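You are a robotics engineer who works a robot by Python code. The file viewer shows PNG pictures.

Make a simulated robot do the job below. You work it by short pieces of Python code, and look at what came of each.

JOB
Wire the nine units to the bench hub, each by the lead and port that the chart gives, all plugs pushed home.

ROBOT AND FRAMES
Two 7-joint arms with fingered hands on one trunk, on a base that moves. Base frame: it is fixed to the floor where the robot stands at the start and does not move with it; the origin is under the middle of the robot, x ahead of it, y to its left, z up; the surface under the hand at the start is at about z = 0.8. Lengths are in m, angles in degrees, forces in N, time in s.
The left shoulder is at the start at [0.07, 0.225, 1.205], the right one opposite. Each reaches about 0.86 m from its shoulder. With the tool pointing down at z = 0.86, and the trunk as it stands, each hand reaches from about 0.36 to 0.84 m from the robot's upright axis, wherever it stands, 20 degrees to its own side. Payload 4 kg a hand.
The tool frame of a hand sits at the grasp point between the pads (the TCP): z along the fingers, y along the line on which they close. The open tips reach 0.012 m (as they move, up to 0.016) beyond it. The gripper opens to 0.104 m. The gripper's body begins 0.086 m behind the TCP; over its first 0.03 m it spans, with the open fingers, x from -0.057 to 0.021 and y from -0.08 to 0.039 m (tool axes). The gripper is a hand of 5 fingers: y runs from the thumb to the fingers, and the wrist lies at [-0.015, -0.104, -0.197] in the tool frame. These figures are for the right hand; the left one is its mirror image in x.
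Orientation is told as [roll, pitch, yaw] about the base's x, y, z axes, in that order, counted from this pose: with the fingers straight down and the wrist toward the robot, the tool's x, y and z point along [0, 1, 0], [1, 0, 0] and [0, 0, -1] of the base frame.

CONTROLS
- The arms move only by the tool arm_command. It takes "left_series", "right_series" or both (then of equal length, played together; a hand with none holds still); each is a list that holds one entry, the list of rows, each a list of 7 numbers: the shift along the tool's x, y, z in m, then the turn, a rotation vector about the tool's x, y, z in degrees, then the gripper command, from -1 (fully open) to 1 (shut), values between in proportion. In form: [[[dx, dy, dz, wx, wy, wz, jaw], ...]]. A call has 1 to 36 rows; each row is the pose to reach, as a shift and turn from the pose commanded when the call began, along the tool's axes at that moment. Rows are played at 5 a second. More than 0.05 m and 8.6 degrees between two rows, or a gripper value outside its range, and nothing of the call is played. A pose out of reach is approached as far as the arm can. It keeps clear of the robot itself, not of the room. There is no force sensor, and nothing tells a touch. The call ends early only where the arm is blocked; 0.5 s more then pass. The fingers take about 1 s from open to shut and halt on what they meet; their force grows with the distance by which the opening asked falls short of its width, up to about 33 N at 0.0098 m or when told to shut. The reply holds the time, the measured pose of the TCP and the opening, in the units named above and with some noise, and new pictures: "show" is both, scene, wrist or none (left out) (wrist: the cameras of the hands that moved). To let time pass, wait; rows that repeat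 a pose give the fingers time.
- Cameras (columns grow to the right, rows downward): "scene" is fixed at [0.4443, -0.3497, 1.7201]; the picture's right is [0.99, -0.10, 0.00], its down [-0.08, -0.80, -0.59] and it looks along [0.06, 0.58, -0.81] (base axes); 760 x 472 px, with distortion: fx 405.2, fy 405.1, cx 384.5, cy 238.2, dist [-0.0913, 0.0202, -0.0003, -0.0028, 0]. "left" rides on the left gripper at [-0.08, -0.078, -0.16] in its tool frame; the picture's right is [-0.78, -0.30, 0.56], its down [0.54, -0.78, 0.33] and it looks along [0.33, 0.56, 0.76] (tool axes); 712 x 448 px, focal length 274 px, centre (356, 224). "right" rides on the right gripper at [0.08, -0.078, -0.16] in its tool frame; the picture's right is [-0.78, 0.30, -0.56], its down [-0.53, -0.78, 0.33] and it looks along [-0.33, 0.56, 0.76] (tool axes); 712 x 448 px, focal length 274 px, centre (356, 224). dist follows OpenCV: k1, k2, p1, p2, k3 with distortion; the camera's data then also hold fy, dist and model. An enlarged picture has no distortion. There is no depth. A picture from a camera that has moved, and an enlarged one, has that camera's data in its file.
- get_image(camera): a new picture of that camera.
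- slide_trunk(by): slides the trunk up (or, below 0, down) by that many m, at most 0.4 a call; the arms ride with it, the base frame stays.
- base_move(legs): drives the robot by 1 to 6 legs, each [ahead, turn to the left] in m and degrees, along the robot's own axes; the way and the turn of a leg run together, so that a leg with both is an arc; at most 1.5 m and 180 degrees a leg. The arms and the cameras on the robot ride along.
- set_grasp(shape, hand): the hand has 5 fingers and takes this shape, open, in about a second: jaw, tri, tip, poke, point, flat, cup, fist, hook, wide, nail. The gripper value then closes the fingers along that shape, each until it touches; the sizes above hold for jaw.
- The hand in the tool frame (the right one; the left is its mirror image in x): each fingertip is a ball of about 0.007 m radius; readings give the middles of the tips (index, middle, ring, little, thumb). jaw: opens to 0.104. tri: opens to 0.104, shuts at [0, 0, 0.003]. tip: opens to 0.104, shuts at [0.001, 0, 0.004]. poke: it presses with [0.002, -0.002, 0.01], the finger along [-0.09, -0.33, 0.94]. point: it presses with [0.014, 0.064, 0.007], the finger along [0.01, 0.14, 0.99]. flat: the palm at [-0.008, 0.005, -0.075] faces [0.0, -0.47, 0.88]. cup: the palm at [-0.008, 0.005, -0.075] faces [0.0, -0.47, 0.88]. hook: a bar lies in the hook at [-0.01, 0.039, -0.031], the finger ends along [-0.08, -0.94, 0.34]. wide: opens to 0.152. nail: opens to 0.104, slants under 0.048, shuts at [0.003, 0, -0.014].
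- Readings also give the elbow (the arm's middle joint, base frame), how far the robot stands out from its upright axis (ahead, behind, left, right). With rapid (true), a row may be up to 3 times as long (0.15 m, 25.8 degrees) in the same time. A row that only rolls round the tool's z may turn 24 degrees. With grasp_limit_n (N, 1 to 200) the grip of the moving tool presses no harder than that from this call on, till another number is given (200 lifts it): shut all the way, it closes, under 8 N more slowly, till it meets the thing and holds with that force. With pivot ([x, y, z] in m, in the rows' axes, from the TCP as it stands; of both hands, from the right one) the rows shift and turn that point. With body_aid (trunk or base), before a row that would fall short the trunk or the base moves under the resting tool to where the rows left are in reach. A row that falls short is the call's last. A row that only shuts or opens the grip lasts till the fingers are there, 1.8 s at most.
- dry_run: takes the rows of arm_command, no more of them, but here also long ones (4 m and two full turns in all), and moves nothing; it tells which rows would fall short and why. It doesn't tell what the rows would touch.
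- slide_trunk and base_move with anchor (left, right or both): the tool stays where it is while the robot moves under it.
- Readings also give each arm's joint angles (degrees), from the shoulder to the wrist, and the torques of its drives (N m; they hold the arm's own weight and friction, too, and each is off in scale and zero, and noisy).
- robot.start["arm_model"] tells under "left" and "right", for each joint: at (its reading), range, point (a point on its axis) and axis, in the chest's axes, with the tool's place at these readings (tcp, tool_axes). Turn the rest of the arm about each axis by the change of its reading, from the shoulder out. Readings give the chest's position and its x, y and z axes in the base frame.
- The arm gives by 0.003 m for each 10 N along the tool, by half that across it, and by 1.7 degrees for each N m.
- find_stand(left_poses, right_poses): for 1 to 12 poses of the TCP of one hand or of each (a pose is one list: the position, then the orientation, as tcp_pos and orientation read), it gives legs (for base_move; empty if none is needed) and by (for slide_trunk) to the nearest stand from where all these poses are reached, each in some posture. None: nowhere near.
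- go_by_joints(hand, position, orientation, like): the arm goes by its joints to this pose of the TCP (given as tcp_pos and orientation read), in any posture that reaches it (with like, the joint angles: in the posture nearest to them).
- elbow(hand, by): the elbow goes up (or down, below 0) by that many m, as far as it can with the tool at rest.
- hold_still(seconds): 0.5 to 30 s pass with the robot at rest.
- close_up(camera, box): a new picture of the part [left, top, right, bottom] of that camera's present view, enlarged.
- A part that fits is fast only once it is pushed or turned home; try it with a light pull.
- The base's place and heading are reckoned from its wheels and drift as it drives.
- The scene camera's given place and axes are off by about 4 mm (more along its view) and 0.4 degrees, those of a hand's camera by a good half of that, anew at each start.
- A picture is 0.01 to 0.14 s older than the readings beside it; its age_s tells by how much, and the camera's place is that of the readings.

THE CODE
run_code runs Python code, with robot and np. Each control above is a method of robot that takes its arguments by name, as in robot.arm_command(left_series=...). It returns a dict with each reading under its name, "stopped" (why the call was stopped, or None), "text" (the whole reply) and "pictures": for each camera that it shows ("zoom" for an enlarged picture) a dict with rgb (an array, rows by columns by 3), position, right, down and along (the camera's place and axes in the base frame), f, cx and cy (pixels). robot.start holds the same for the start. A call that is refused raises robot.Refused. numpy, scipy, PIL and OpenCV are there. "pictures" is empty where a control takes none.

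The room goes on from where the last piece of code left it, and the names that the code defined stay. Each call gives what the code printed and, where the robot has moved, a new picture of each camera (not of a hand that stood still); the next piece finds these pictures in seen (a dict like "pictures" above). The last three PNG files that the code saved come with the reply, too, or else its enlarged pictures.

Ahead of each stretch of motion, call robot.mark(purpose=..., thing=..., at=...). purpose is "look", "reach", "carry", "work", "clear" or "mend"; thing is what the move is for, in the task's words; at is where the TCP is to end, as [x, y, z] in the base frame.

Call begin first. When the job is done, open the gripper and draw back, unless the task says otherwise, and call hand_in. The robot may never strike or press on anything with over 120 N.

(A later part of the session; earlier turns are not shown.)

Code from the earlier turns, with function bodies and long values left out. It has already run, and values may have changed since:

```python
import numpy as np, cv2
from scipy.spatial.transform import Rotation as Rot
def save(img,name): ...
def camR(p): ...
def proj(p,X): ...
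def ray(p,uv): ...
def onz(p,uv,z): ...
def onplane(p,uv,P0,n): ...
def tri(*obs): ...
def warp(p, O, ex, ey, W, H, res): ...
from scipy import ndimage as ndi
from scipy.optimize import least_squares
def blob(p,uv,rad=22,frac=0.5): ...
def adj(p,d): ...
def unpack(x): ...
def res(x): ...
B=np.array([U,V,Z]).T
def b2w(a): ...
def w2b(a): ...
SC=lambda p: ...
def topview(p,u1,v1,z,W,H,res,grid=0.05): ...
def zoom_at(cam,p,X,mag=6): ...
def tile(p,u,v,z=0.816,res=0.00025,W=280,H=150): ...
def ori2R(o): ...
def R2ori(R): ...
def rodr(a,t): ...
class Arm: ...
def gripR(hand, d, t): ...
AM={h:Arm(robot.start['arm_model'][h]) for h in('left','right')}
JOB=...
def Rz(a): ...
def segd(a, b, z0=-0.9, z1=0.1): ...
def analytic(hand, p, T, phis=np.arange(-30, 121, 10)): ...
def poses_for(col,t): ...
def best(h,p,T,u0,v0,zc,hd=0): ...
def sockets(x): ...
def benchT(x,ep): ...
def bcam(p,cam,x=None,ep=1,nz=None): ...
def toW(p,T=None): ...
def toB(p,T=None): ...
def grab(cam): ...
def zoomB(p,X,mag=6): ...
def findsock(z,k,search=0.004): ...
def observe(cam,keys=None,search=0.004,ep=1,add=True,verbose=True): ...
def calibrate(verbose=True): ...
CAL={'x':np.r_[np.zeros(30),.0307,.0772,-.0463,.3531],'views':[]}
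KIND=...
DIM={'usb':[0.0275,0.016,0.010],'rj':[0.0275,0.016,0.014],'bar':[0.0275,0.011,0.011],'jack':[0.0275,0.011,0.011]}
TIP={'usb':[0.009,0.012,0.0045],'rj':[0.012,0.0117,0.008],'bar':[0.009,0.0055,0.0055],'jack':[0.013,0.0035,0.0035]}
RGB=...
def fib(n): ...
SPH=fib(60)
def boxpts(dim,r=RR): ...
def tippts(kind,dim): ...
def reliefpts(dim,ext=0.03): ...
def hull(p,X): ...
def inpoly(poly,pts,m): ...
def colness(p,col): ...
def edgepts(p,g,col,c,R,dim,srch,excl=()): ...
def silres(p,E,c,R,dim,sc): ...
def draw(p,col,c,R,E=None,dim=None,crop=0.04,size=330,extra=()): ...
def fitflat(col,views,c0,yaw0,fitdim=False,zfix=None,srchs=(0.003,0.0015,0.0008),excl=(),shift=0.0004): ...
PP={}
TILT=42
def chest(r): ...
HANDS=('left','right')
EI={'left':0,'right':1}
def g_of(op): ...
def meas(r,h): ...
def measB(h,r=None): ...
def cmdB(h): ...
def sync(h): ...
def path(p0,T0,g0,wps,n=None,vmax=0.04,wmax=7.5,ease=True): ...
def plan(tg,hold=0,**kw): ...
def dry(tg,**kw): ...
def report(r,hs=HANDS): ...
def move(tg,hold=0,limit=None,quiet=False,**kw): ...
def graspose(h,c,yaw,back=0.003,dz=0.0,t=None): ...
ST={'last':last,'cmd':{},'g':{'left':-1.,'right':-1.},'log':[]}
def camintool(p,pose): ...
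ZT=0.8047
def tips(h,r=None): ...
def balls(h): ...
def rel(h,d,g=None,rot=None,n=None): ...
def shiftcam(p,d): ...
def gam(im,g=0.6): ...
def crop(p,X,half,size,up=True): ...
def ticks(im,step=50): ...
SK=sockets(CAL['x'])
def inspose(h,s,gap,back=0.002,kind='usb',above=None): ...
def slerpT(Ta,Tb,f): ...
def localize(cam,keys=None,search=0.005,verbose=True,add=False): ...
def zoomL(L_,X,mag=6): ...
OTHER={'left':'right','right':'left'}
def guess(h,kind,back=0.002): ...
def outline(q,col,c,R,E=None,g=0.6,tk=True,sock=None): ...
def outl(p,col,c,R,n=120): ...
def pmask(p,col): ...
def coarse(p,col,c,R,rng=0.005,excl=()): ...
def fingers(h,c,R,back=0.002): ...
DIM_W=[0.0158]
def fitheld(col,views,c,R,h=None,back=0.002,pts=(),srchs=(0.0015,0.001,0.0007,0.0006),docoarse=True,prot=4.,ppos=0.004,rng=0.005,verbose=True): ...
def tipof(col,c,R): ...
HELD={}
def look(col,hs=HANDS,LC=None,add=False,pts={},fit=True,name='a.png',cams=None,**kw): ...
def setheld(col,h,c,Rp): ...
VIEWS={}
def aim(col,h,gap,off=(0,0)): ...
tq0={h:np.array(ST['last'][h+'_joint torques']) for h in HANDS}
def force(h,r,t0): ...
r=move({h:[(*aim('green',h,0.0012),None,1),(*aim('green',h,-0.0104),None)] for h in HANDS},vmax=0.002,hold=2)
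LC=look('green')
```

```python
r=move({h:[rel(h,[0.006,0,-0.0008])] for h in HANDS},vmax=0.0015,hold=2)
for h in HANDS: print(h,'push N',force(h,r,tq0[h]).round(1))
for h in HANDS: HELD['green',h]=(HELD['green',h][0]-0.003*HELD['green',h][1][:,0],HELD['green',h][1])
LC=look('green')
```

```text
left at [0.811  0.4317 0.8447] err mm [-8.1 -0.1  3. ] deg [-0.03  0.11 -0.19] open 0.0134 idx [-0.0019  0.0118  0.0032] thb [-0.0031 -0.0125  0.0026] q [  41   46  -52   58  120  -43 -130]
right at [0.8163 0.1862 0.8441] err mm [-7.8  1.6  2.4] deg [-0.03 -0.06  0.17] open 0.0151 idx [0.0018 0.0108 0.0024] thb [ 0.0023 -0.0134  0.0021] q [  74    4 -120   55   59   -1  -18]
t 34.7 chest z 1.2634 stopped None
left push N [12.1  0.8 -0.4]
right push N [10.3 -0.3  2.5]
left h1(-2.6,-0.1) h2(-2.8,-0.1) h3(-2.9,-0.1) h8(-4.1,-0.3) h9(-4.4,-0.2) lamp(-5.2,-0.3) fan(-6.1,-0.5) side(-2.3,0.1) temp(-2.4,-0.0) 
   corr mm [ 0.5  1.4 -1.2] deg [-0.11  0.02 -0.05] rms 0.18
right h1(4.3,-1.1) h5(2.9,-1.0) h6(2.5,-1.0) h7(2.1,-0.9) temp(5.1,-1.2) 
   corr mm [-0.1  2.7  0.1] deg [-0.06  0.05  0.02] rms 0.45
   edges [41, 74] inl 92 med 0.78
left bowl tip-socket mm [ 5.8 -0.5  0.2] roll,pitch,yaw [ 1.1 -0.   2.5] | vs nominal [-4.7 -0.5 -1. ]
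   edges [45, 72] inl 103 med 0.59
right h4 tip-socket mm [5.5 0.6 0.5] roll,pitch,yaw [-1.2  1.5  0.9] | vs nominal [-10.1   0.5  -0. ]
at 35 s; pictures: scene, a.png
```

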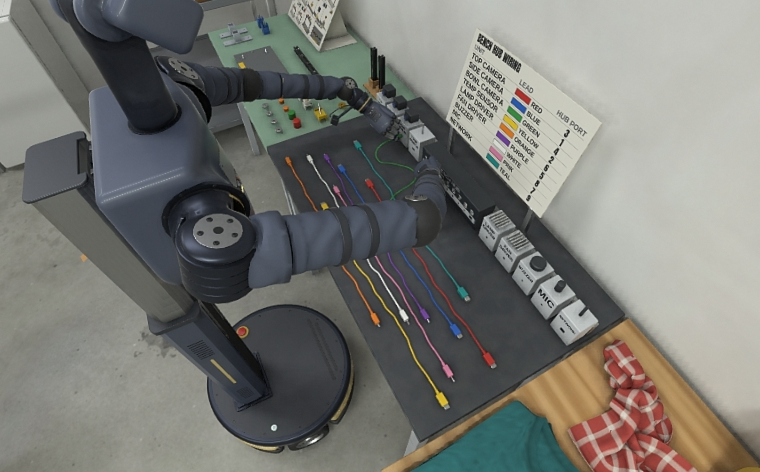

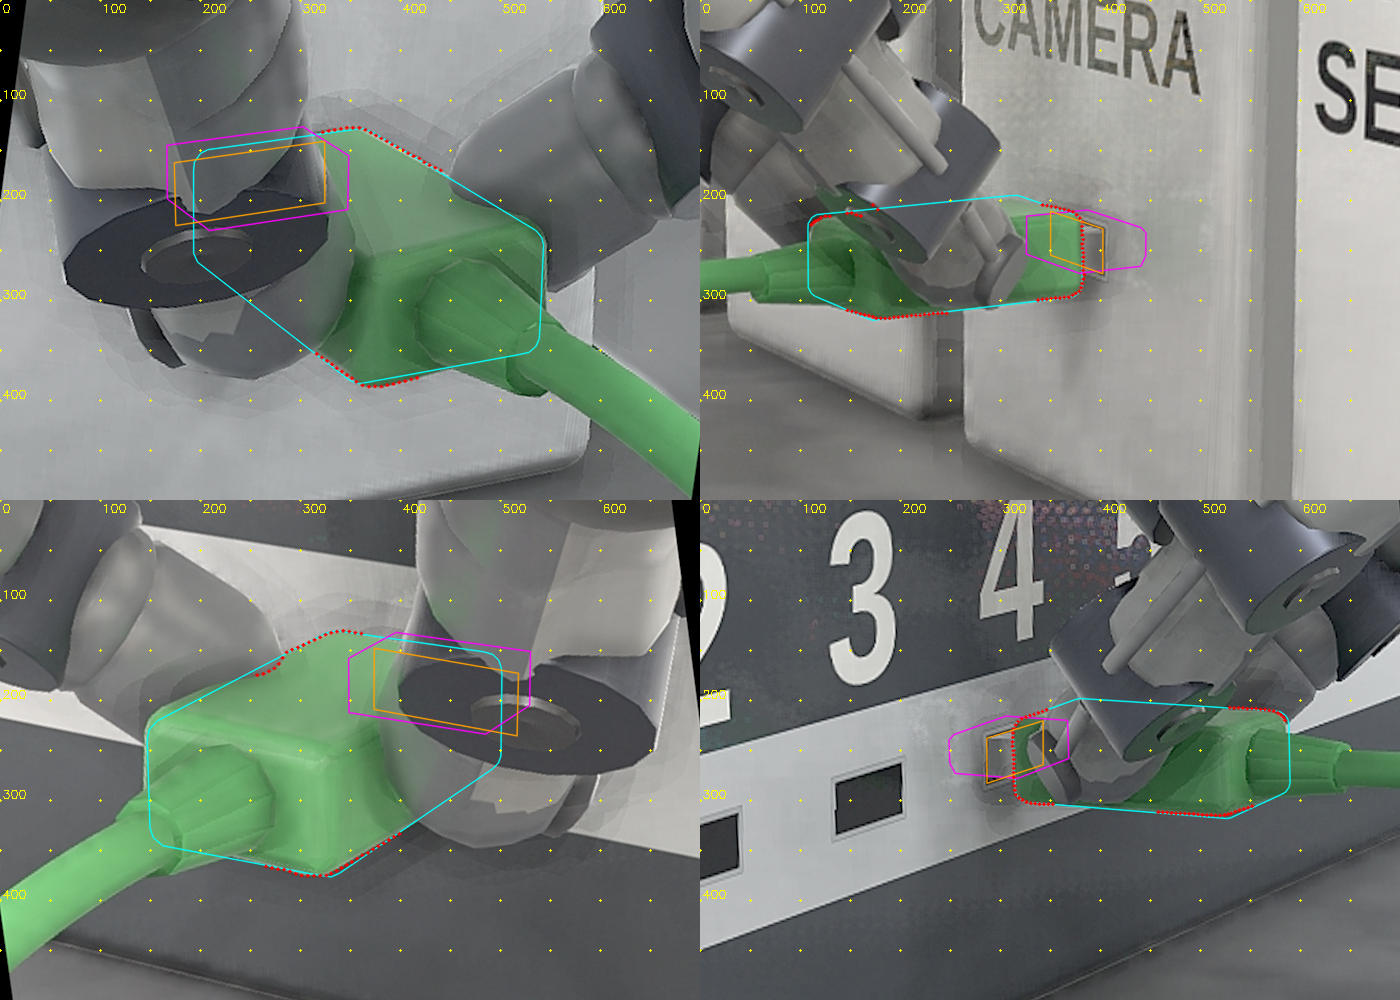

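```python
for r_ in ST['log'][-4:]:
    cp,cR=chest(r_); print(r_['clock'],'chest',toB(cp).round(4),'tilt',np.degrees(Rot.from_matrix(B.T@cR).as_rotvec()).round(2),r_['robot x, y, heading'])
    for h in HANDS:
        pp,TT=AM[h].fk(r_[h+'_joint angles']); print('   ',h,r_[h+'_joint torques'],'fk',toB(cp+cR@pp).round(4),'meas',measB(h,r_)[0].round(4))
ims=[]
for h in HANDS:
    C=SK[JOB['green'][EI[h]]]; ims.append(gam(crop(zoomL(LC[OTHER[h]],C,6),C+[-0.008,0,0],0.022,(700,500))['rgb'],0.7))
save(np.hstack(ims),'a.png')
```

```text
29.6 chest [0.158  0.1092 1.2693] tilt [-0.02  0.02 -0.93] [0.1142, 0.1639, 20.7]
    left [14.43, 7.97, 6.79, 2.46, 0.67, 0.26, 0.03] fk [0.7875 0.4327 0.8403] meas [0.7877 0.4329 0.8398]
    right [24.42, -1.83, 8.47, 1.99, -0.29, 0.92, 0.04] fk [0.7888 0.1857 0.8413] meas [0.788  0.1857 0.8416]
30.7 chest [0.1577 0.1089 1.2693] tilt [-0.    0.01 -0.92] [0.1142, 0.1639, 20.7]
    left [13.95, 7.66, 6.28, 3.11, 0.6, 0.38, -0.01] fk [0.7997 0.4332 0.844 ] meas [0.7998 0.4322 0.8438]
    right [26.01, -0.39, 8.26, 0.65, 0.1, 1.12, 0.08] fk [0.8045 0.1859 0.8428] meas [0.8046 0.1851 0.8427]
33.0 chest [0.1552 0.1077 1.2697] tilt [ 0.   -0.13 -0.92] [0.1141, 0.1639, 20.7]
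    left [18.43, 6.54, 7.51, 2.61, 0.61, 1.69, -0.18] fk [0.8095 0.4316 0.8451] meas [0.8095 0.4316 0.8447]
    right [29.12, 0.71, 9.71, -1.28, -0.4, 1.12, -0.26] fk [0.8138 0.1854 0.8453] meas [0.8133 0.1849 0.8437]
34.7 chest [0.1533 0.1071 1.2677] tilt [ 0.02 -0.22 -0.92] [0.1141, 0.1639, 20.7]
    left [19.4, 7.57, 8.41, 2.64, 0.68, 2.52, -0.31] fk [0.8113 0.4309 0.8425] meas [0.811  0.4317 0.8447]
    right [32.11, 2.43, 9.74, -3.87, -0.62, 1.06, -0.43] fk [0.8167 0.1849 0.8434] meas [0.8163 0.1862 0.8441]
at 35 s; pictures: a.png
```

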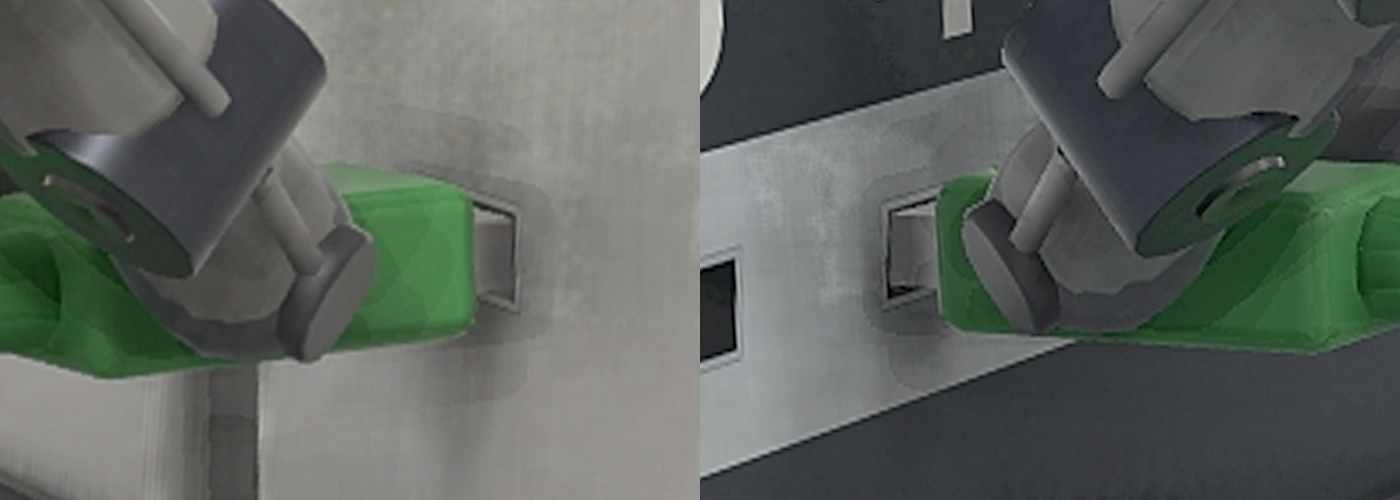

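```python
r=move({'left':[rel('left',[0.006,0,-0.0022])],'right':[rel('right',[0.006,-0.0004,-0.003])]},vmax=0.0015,hold=2,limit=200)
for h in HANDS: print(h,'push N',force(h,r,tq0[h]).round(1))
print('chest',toB(chest(r)[0]))
for h in HANDS: HELD['green',h]=(HELD['green',h][0]-0.003*HELD['green',h][1][:,0],HELD['green',h][1])
LC=look('green')
def sideviews(col,LC,name='b.png',hs=HANDS):
    ims=[]
    for h in hs:
        C=sockets(CAL['x'])[JOB[col][EI[h]]]; ims.append(gam(crop(zoomL(LC[OTHER[h]],C,6),C+[-0.008,0,0],0.022,(700,500))['rgb'],0.7))
    save(np.hstack(ims),name)
sideviews('green',LC)
```

```text
left at [0.8144 0.4327 0.8437] err mm [-10.7   0.9   4.2] deg [ 0.07  0.11 -0.19] open 0.0131 idx [-0.0019  0.0118  0.0032] thb [-0.0018 -0.0119  0.0016] q [  42   45  -52   56  120  -44 -131]
right at [0.8216 0.1856 0.8428] err mm [-8.5  1.4  4.1] deg [-0.02 -0.26  0.36] open 0.0142 idx [0.0018 0.0108 0.0024] thb [ 0.0023 -0.0118  0.0014] q [  76    1 -126   52   61    2  -14]
t 36.3 chest z 1.265 stopped None
left push N [17.6 -1.3 -1.5]
right push N [14.   1.9  1.7]
chest [0.1505 0.1072 1.2693]
left h1(-3.6,-1.5) h2(-3.7,-1.5) h3(-3.8,-1.5) h8(-4.4,-1.4) h9(-4.7,-1.4) lamp(-5.2,-1.3) fan(-5.8,-1.4) side(-3.0,-1.5) temp(-3.3,-1.5) 
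   corr mm [-0.4  2.3 -1.8] deg [-0.08 -0.05  0.06] rms 0.14
right h1(2.1,-0.8) h2(1.9,-0.7) h5(1.7,-0.7) h6(1.6,-0.7) h7(1.4,-0.7) temp(2.6,-0.9) 
   corr mm [ 0.1  1.3 -0.6] deg [-0.06  0.04  0.01] rms 0.28
   edges [41, 71] inl 94 med 0.81
left bowl tip-socket mm [ 9.  -0.1  0.4] roll,pitch,yaw [ 1.3 -0.5  2.4] | vs nominal [-7.5  0.   1.2]
   edges [34, 73] inl 105 med 0.22
right h4 tip-socket mm [ 9.5 -0.9  0.1] roll,pitch,yaw [ 0.6 -0.6 -3.5] | vs nominal [-12.    1.1   1.7]
at 36 s; pictures: scene, right, left, a.png, b.png
```

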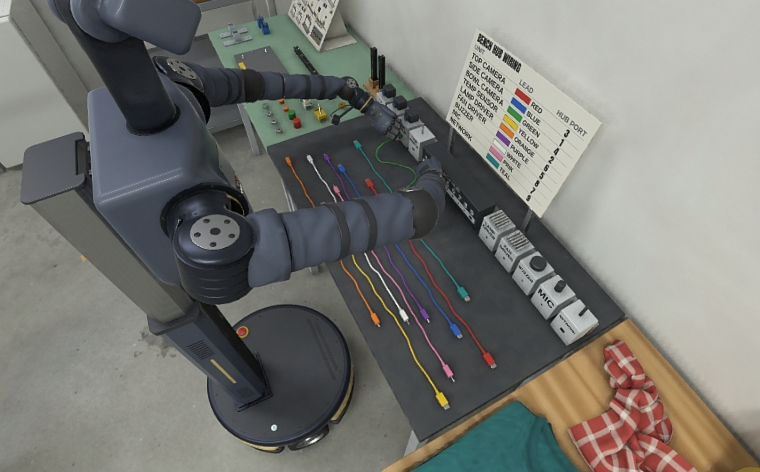

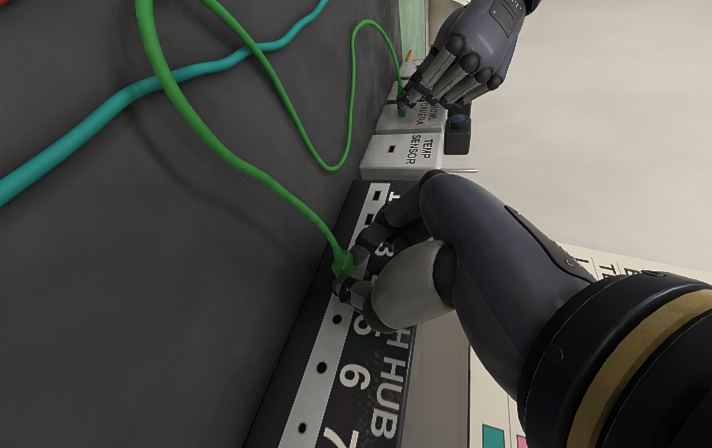

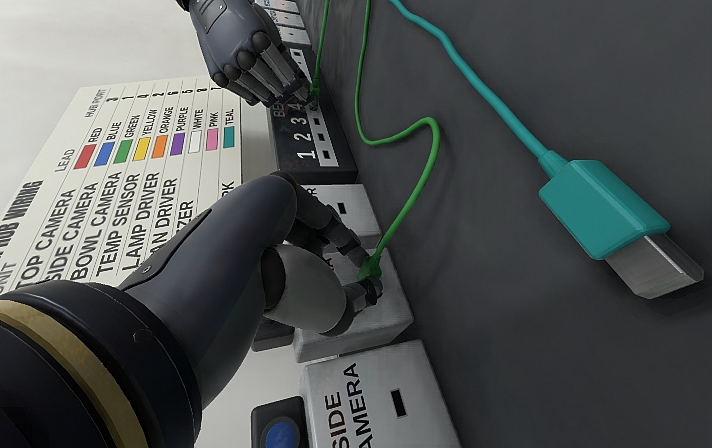

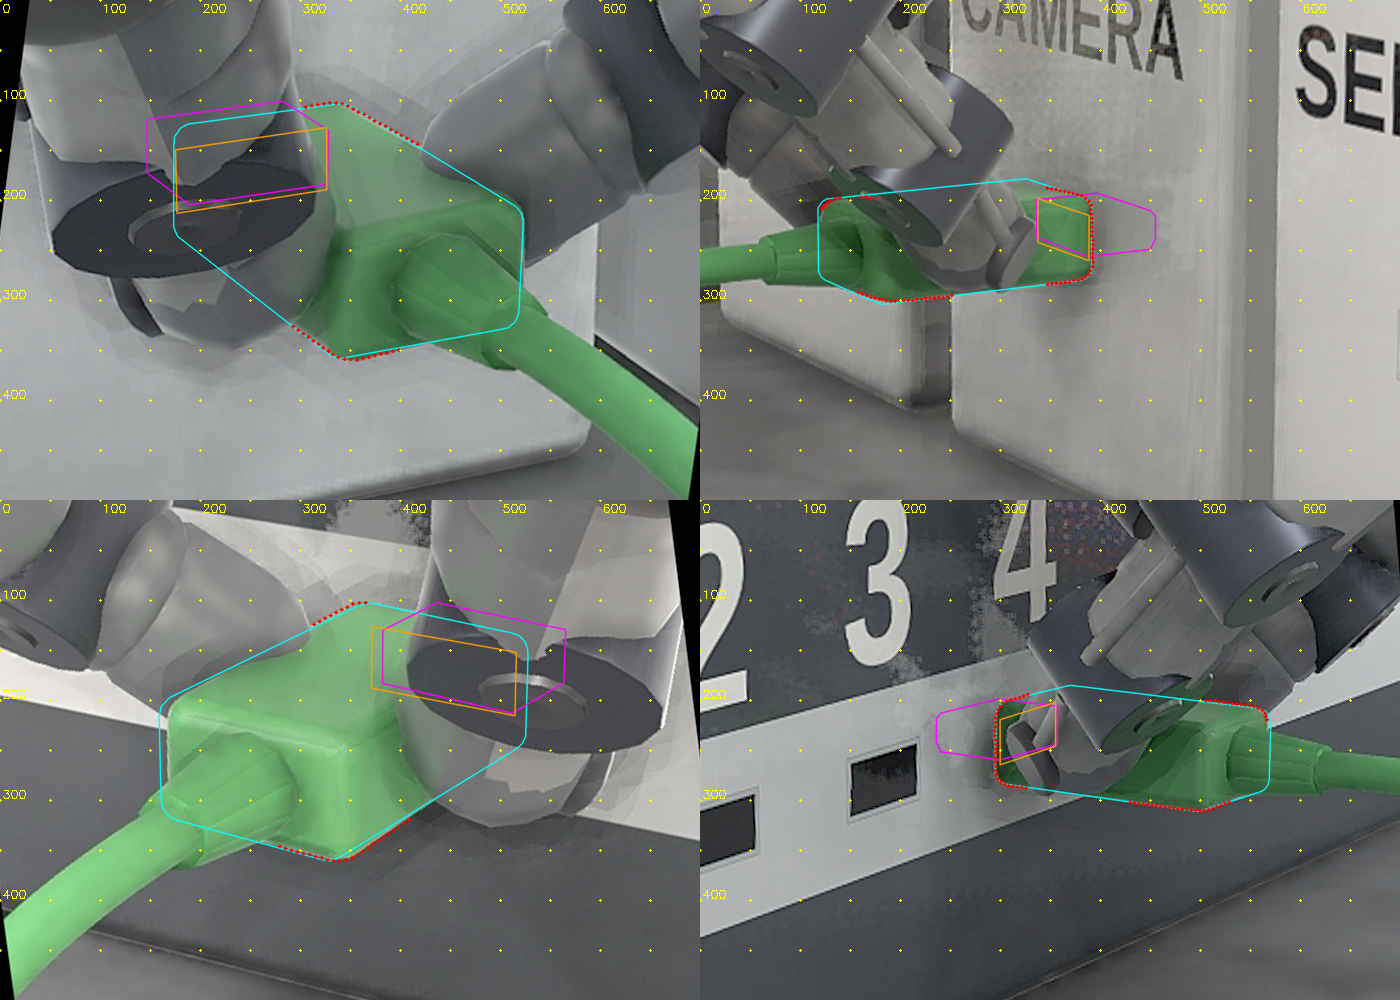

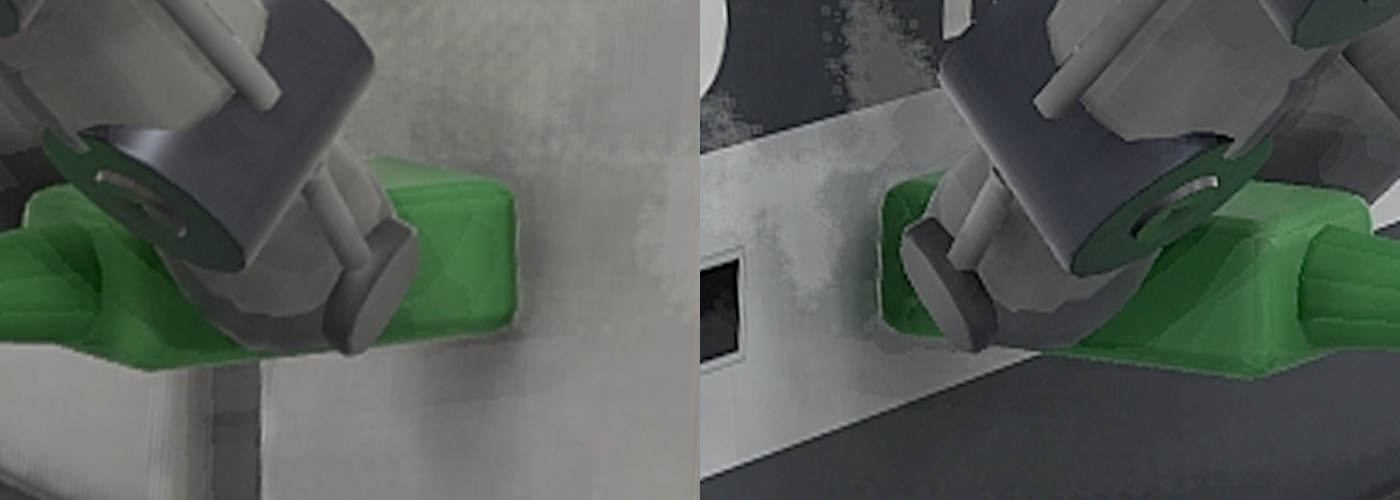

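```python
robot.mark(purpose='work',thing='light pull on the green plugs',at=list(toW(measB('right')[0])))
r=move({'left':[rel('left',[-0.0125,0.0003,0.0038])],'right':[rel('right',[-0.0105,0.0007,0.0036])]},vmax=0.003,hold=2)
for h in HANDS: print(h,'push N',force(h,r,tq0[h]).round(1))
print('chest',toB(chest(r)[0]))
def seated(col,h):
    k=KIND[col]; c=sockets(CAL['x'])[JOB[col][EI[h]]]-[DIM[k][0]/2+0.0003,0,0]; p,T=cmdB(h); HELD[col,h]=((c-p)@T,T.T.copy())
for h in HANDS: seated('green',h)
LC=look('green',add=True)
sideviews('green',LC)
```

```text
left at [0.8131 0.432  0.8437] err mm [ 0.4 -0.1  0.4] deg [-0.02  0.01  0.21] open 0.0126 idx [-0.001   0.0108  0.003 ] thb [ 0.0002 -0.0126  0.0018] q [  40   47  -51   59  119  -42 -129]
right at [0.8198 0.1858 0.8416] err mm [ 0.1  0.9 -0.7] deg [-0.22 -0.37  0.15] open 0.0138 idx [0.0013 0.011  0.0028] thb [ 0.0013 -0.0116  0.0019] q [  73    4 -118   56   58   -2  -18]
t 37.8 chest z 1.2636 stopped None
left push N [ 3.  -2.3  0.8]
right push N [ 8.9  5.  -6.1]
chest [0.1574 0.1089 1.2679]
left h1(-3.3,0.2) h2(-3.4,0.3) h3(-3.4,0.4) h8(-3.9,0.7) h9(-4.0,0.8) lamp(-4.2,1.0) fan(-4.4,1.1) side(-2.7,-0.3) temp(-3.0,0.1) 
   corr mm [ 0.4  2.2 -1. ] deg [-0.03  0.08  0.1 ] rms 0.14
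right h1(3.6,-2.3) h2(3.3,-2.3) h5(2.5,-2.2) h6(2.1,-2.1) h7(1.7,-2.1) temp(4.2,-2.5) 
   corr mm [ 0.7  2.5 -0.4] deg [-0.03  0.15 -0.02] rms 0.34
   edges [40, 71] inl 107 med 0.53
left bowl tip-socket mm [ 9.2 -0.7 -0.4] roll,pitch,yaw [ 2.3  3.6 -0.9] | vs nominal [ 5.2  0.4 -1.7]
   edges [40, 76] inl 113 med 0.33
right h4 tip-socket mm [9.6 0.5 0.3] roll,pitch,yaw [-0.6 -1.1  0.6] | vs nominal [-1.4  0.1 -1.8]
at 38 s; pictures: scene, a.png, b.png
```

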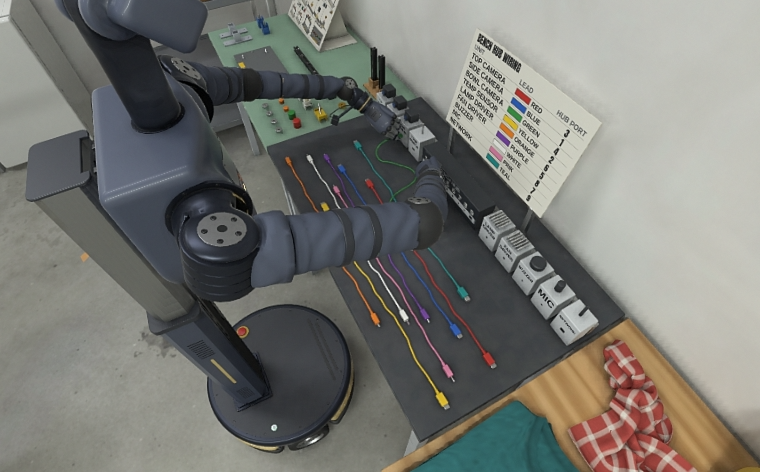

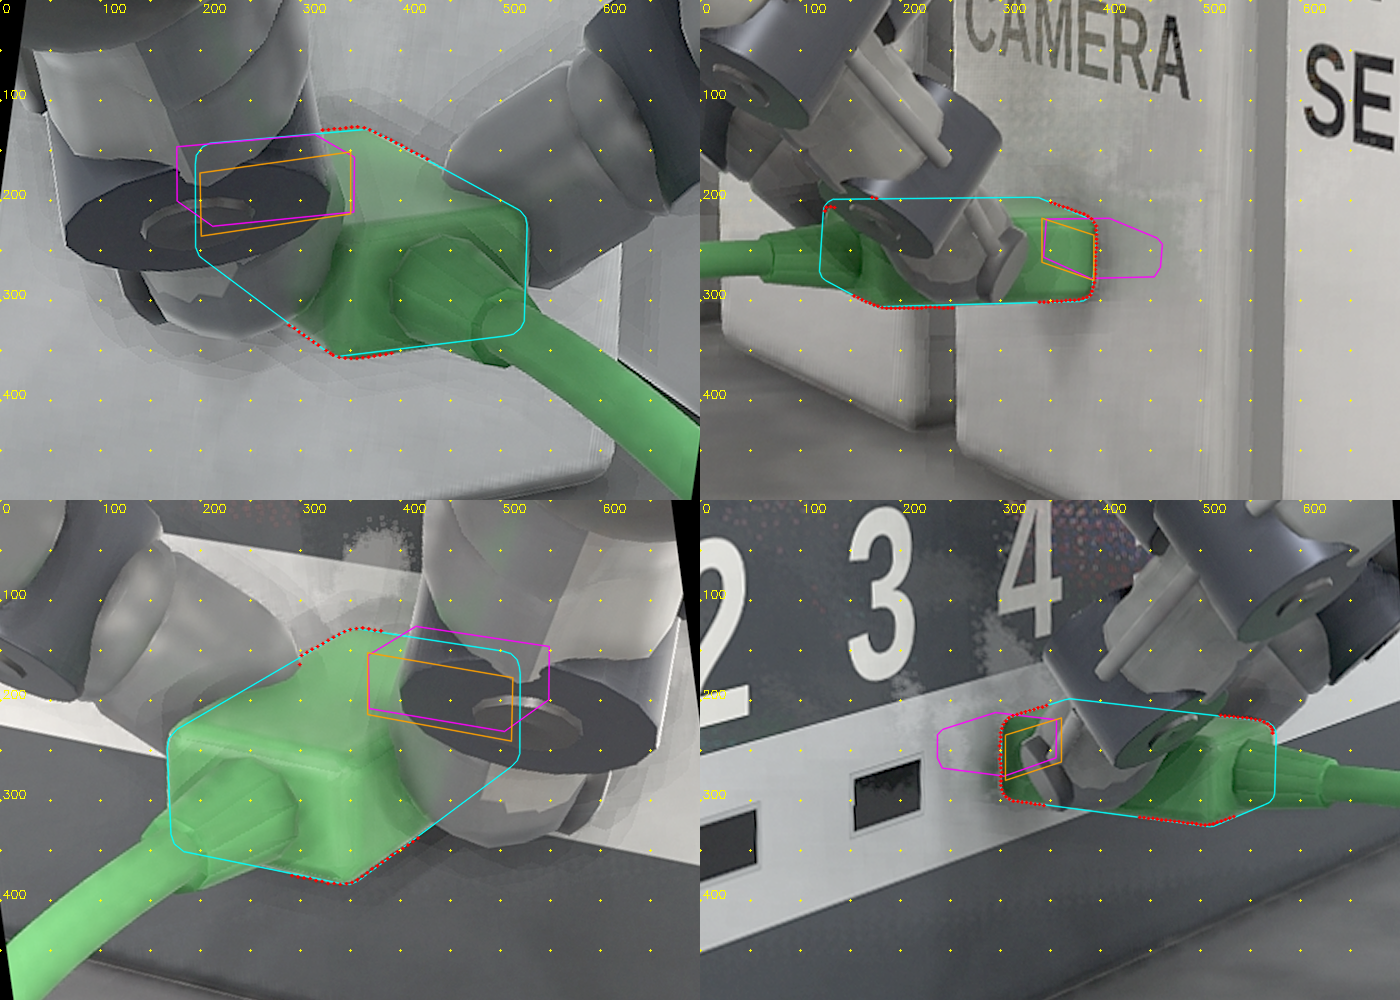

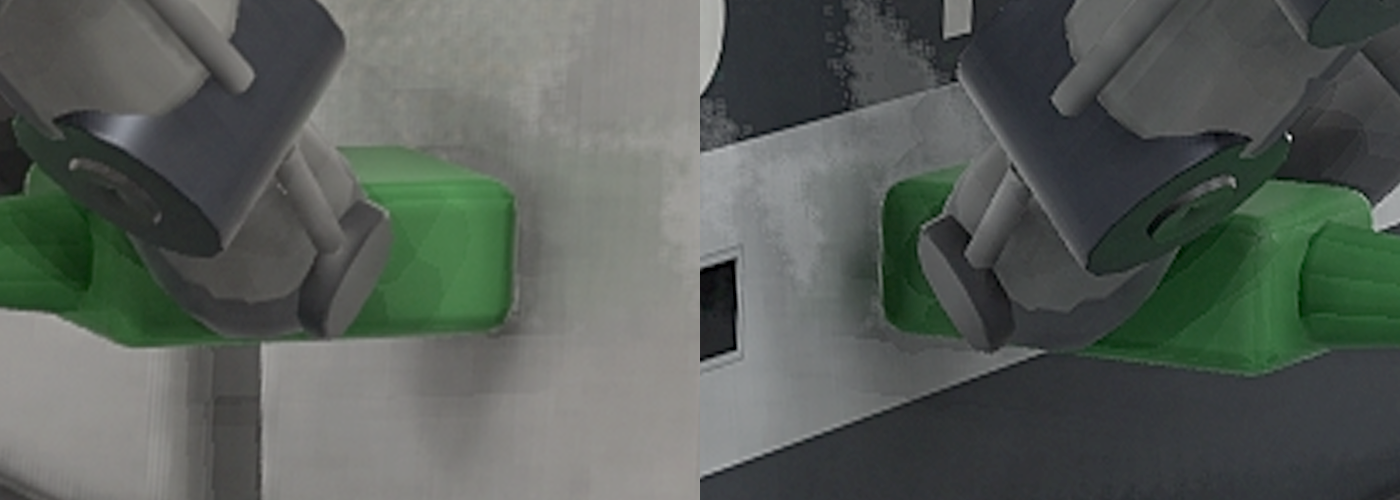

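```python
r=move({'left':[rel('left',[-0.003,0.0003,-0.0008])],'right':[rel('right',[-0.003,0.0,0.0008])]},vmax=0.002,hold=1)
print('chest',toB(chest(r)[0]))
for h in HANDS: seated('green',h)
LC=look('green',add=True)
sideviews('green',LC)
```

```text
left at [0.8116 0.434  0.842 ] err mm [ 2.   1.6 -0.5] deg [-0.12 -0.09  0.22] open 0.0122 idx [-0.001   0.0108  0.003 ] thb [ 0.0025 -0.012   0.0021] q [  40   47  -51   60  119  -42 -130]
right at [0.8194 0.1858 0.8421] err mm [ 2.7  1.  -1. ] deg [0.06 0.04 0.07] open 0.0149 idx [0.0019 0.0117 0.003 ] thb [ 0.0011 -0.0131  0.0022] q [  73    5 -117   56   57   -3  -19]
t 39.1 chest z 1.2642 stopped None
chest [0.1582 0.1084 1.2685]
left h1(-1.6,-1.1) h2(-1.7,-1.1) h3(-1.9,-1.1) h8(-2.5,-1.2) h9(-2.6,-1.3) lamp(-2.9,-1.3) fan(-3.2,-1.5) side(-1.0,-0.9) temp(-1.4,-1.0) 
   corr mm [-0.3  1.  -0.4] deg [-0.02 -0.08 -0.  ] rms 0.14
right h1(5.3,-1.3) h5(3.2,-1.3) h6(2.7,-1.3) h7(2.2,-1.3) temp(6.6,-1.4) 
   corr mm [0.2 3.  0.6] deg [-0.13  0.02 -0.02] rms 0.32
   edges [42, 59] inl 101 med 0.38
left bowl tip-socket mm [ 9.1  0.1 -0.2] roll,pitch,yaw [ 3.2  1.7 -0.8] | vs nominal [ 8.   0.9 -1.4]
   edges [43, 75] inl 115 med 0.21
right h4 tip-socket mm [9.4 0.  0.3] roll,pitch,yaw [-0.6 -1.9 -0.4] | vs nominal [ 1.4  0.1 -3. ]
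at 39 s; pictures: scene, a.png, b.png
```

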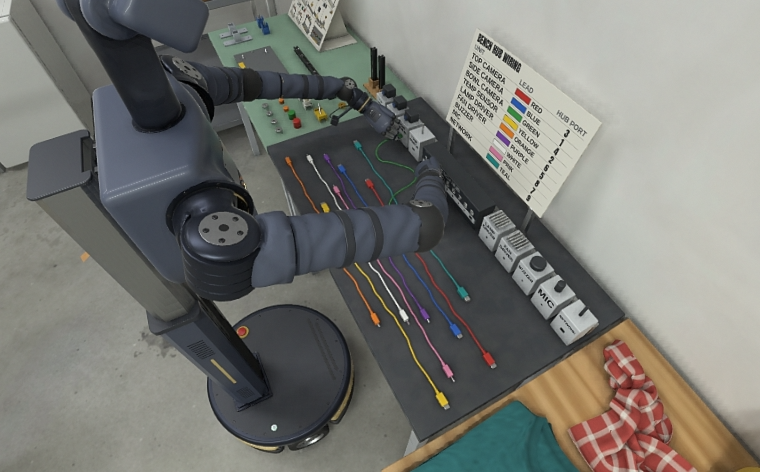

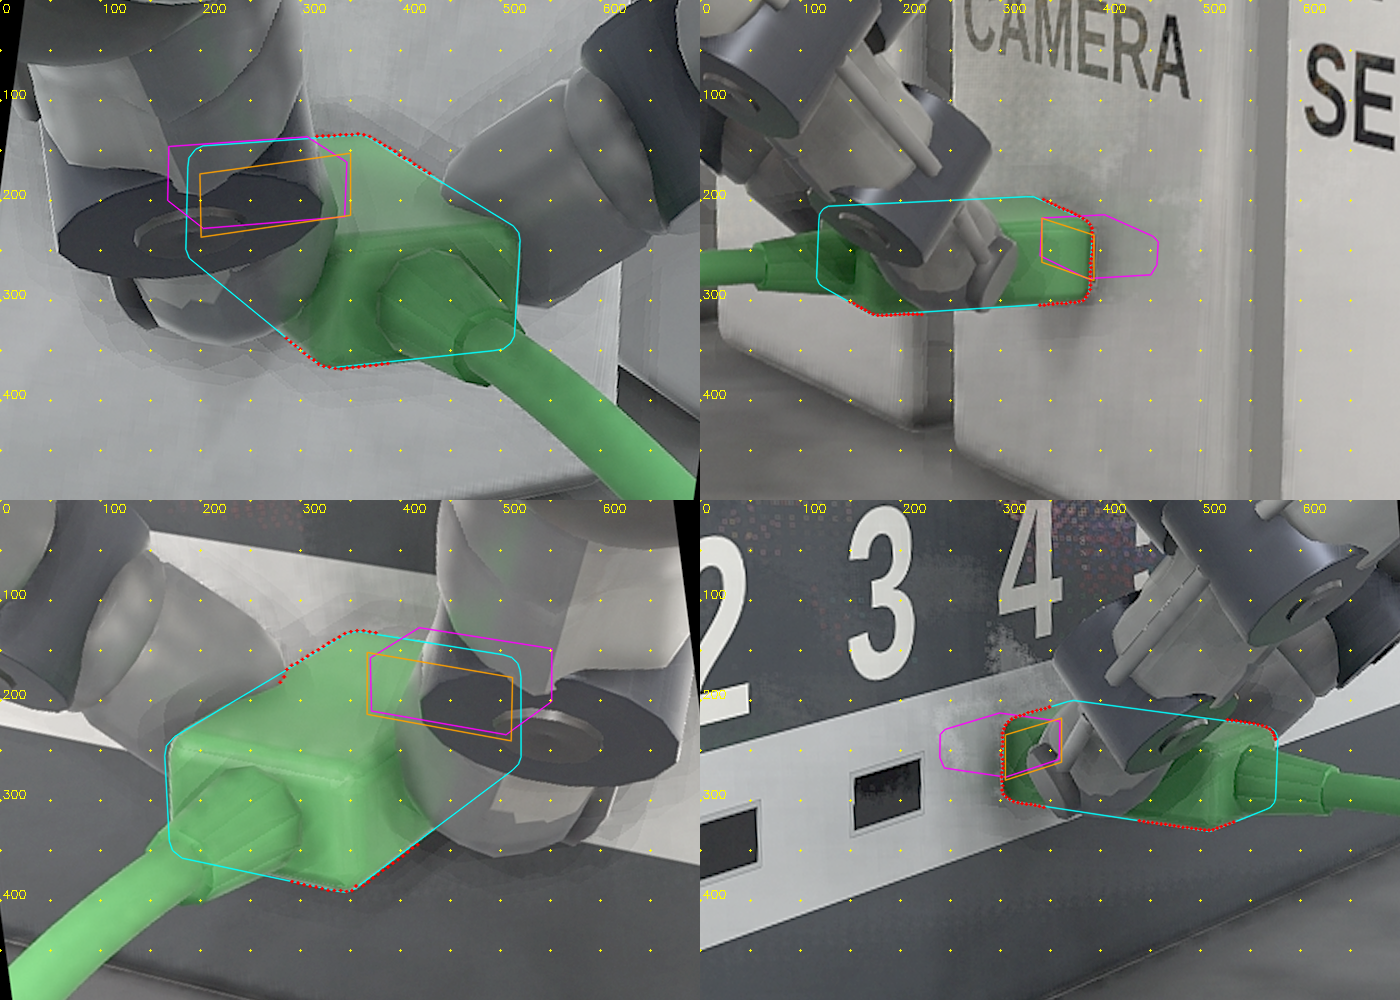

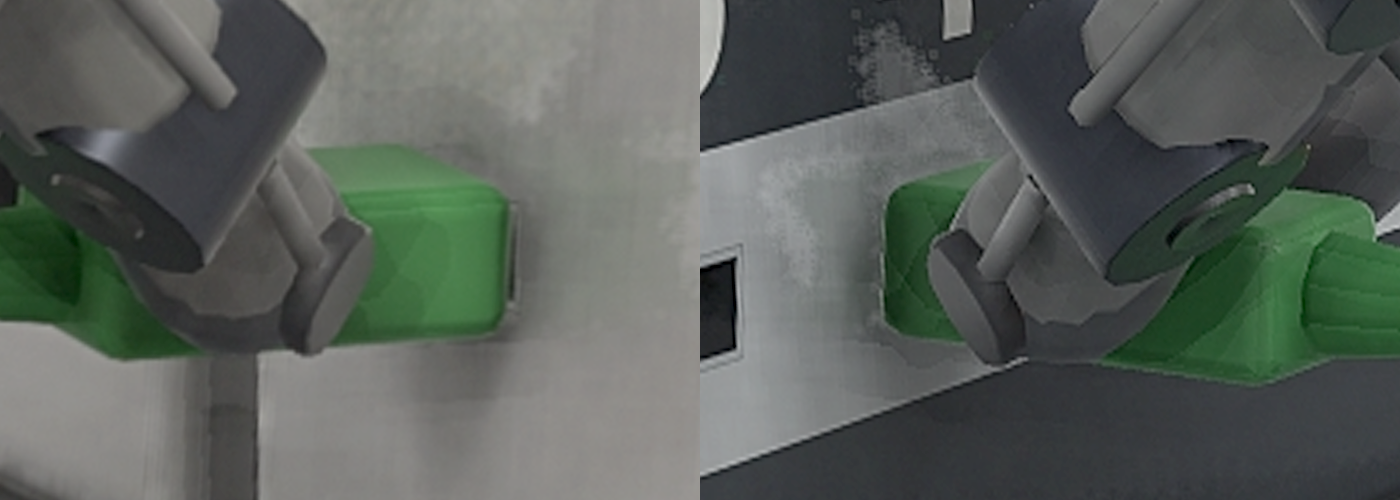

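```python
s=open('lib2.py').read().replace("sn=np.r_[[0.0003]*3,[np.radians(0.05)]*3]","sn=np.r_[[0.0006]*3,[np.radians(0.09)]*3]"); open('lib2.py','w').write(s); exec(s)
for v in CAL['views']: v[2]['ns']=1.
calibrate()
PP['teal',0]=(np.array([0.6925,0.4787,ZT+0.0062]),89.8); PP['teal',1]=(np.array([0.6902,-0.1521,ZT+0.0062]),-90.3)
robot.mark(purpose='clear',thing='green lead',at=list(toW(cmdB('right')[0]+[-0.03,0,0.05])))
go=g_of(0.027)
r=move({h:[rel(h,[0.004,0,0],1.,n=1),rel(h,[0.003,0,0],go,n=1),rel(h,[0.003,0,0],go,n=1)] for h in HANDS},ease=False)
tg={}
for h in HANDS:
    p0,T0=cmdB(h); p1,T1=graspose(h,*PP['teal',EI[h]]); p1=p1+[0,0,0.105]
    tg[h]=[(p0+[-0.014,0,0.03],T0,go,2),((p0+p1)/2*[1,1,0]+[-0.02,0,0.925],slerpT(T0,T1,0.45),go),(p1,T1,go)]
d=dry(tg)
```

```text
rms 0.5 19 views
scene [ 0.5 -0.3 -8.3] mm [0.03 0.21 0.01] deg +- [2.3 2.1 1.5] mm [0.09 0.12 0.12] deg
left [-0.5  0.6 -0. ] mm [-0.29 -0.07 -0.  ] deg +- [0.6 0.5 0.5] mm [0.08 0.05 0.06] deg
right [-2.6  2.1 -3.4] mm [0.01 0.08 0.04] deg +- [0.6 0.4 0.5] mm [0.08 0.05 0.06] deg
ep0 [ 3.   3.1 -4. ] mm [0.01 0.   0.02] deg +- [0.9 0.8 0.7] mm [0.05 0.06 0.1 ] deg
ep1 [ 5.6  4.  -3.9] mm [ 0.   -0.   -0.07] deg +- [0.4 0.3 0.7] mm [0.03 0.06 0.07] deg
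[ 0.0309  0.0779 -0.0485  0.3549]
left at [0.8145 0.4331 0.8428] err mm [0.7 0.2 0.6] deg [-0.02 -0.19  0.02] open 0.0257 idx [-0.0002  0.0209  0.0048] thb [ 0.0001 -0.0223  0.0026] q [  40   46  -51   59  119  -42 -130]
right at [0.8207 0.1857 0.8436] err mm [-0.5  0.3  0.8] deg [0.06 0.14 0.07] open 0.0255 idx [-0.0002  0.0203  0.004 ] thb [ 0.0002 -0.0229  0.0033] q [  74    4 -120   55   59   -1  -18]
t 40.8 chest z 1.2647 stopped None
19 rows; every row is in reach
left fingertips at the last pose, as now bent (base frame): [[0.492, 0.711, 0.912], [0.479, 0.676, 0.957], [0.474, 0.681, 0.974], [0.472, 0.685, 0.986], [0.452, 0.695, 0.913]]
right fingertips at the last pose, as now bent (base frame): [[0.719, 0.128, 0.912], [0.687, 0.146, 0.958], [0.686, 0.14, 0.975], [0.686, 0.135, 0.987], [0.68, 0.113, 0.913]]
at 41 s; pictures: scene, right, left
```

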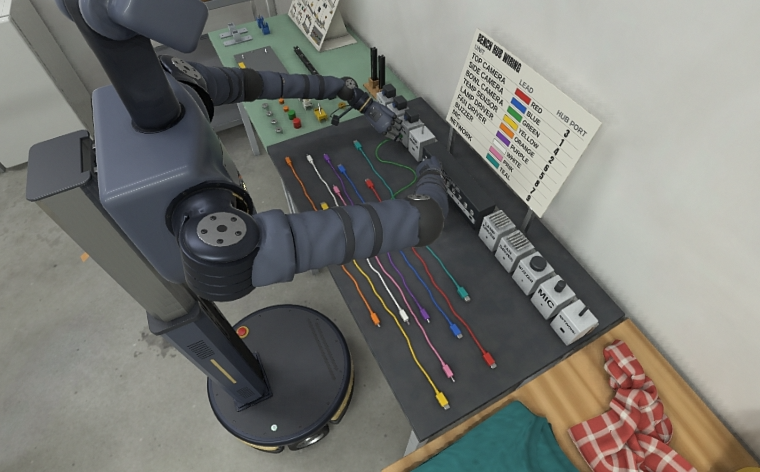

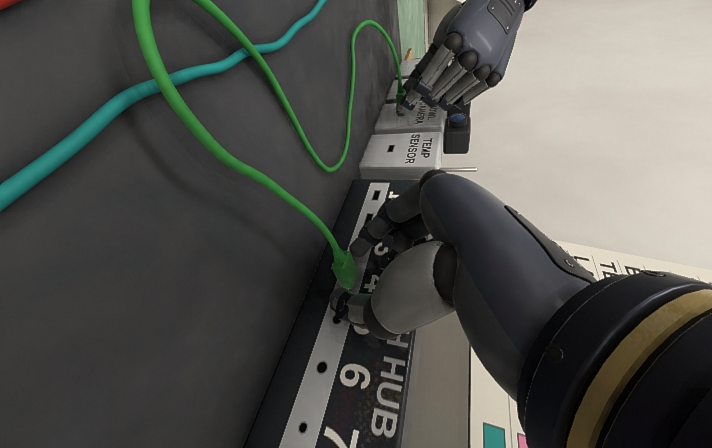

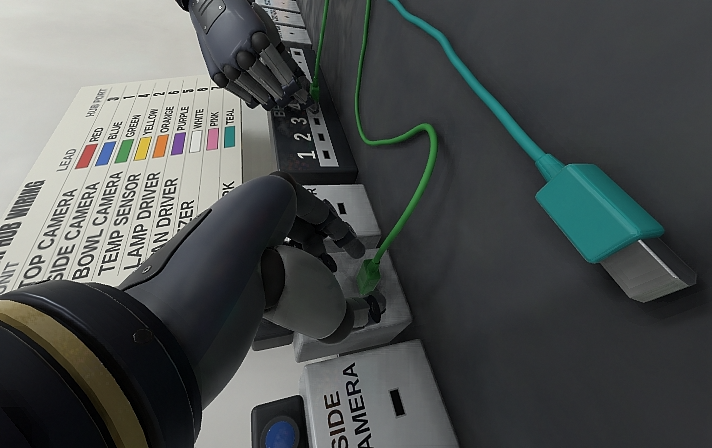

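```python
robot.mark(purpose='reach',thing='teal lead, both plugs',at=list(toW(PP['teal',1][0])))
r=move(tg)
def trunk(by):
    z0=ST['last']['chest position'][2]; r=robot.slide_trunk(by=by); ST['last']=r; ST['log'].append(r)
    for h in HANDS: ST['cmd'][h]=(ST['cmd'][h][0]+[0,0,by],ST['cmd'][h][1])
    report(r); return r
r=trunk(-0.06)
def overview(name='top.png'):
    gs=grab('scene'); H,W=gs['rgb'].shape[:2]; out=None
    for box in([255,85,505,240],[310,180,560,335],[380,270,630,425],[440,150,640,330]):
        z=bcam(robot.close_up(camera='scene',box=box)['pictures']['zoom'],'scene')
        im=warp(z,[0.93,0.65,ZT+0.004],[0,-1,0],[-1,0,0],1340,660,0.0008)
        m=ndi.binary_erosion(im.sum(2)>0,iterations=4)
        if out is None: out=warp(gs,[0.93,0.65,ZT+0.004],[0,-1,0],[-1,0,0],1340,660,0.0008)
        out[m]=im[m]
    for v in np.arange(-0.4,0.65,0.05):
        i=int(round((0.65-v)/0.0008)); cv2.line(out,(i,0),(i,8),(255,255,0),1); cv2.putText(out,'%.2f'%v,(i-16,20),0,0.35,(255,255,0),1)
    for u in np.arange(0.45,0.93,0.05):
        j=int(round((0.93-u)/0.0008)); cv2.line(out,(0,j),(8,j),(255,255,0),1); cv2.putText(out,'%.2f'%u,(10,j+4),0,0.35,(255,255,0),1)
    save(gam(out,0.8),name)
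overview()
```

```text
left at [0.6912 0.4742 0.9191] err mm [-1.3  0.6  0.1] deg [-0.1  -0.1  -0.22] open 0.0256 idx [-0.0002  0.0209  0.0048] thb [ 0.0001 -0.0223  0.0026] q [ 23  44 -38 109  -5 -89  24]
right at [ 0.69   -0.1479  0.9188] err mm [-0.2 -0.8 -0.1] deg [ 0.1   0.   -0.22] open 0.0255 idx [-0.0002  0.0203  0.004 ] thb [ 0.0002 -0.0229  0.0033] q [  46   35  -70  106    1 -103   41]
t 45.1 chest z 1.2663 stopped None
left at [0.6921 0.4736 0.8599] err mm [-0.4 -0.1  0.9] deg [-0.1  -0.1  -0.12] open 0.0256 idx [-0.0002  0.0209  0.0048] thb [ 0.0001 -0.0223  0.0026] q [ 24  44 -39 109  -4 -89  24]
right at [ 0.6908 -0.1473  0.8594] err mm [ 0.5 -0.2  0.5] deg [ 0.1  -0.2  -0.02] open 0.0255 idx [-0.0002  0.0203  0.004 ] thb [ 0.0002 -0.0229  0.0033] q [  47   35  -71  106    2 -103   42]
t 46.4 chest z 1.2049 stopped None
at 46 s; pictures: scene, right, left, top.png
```

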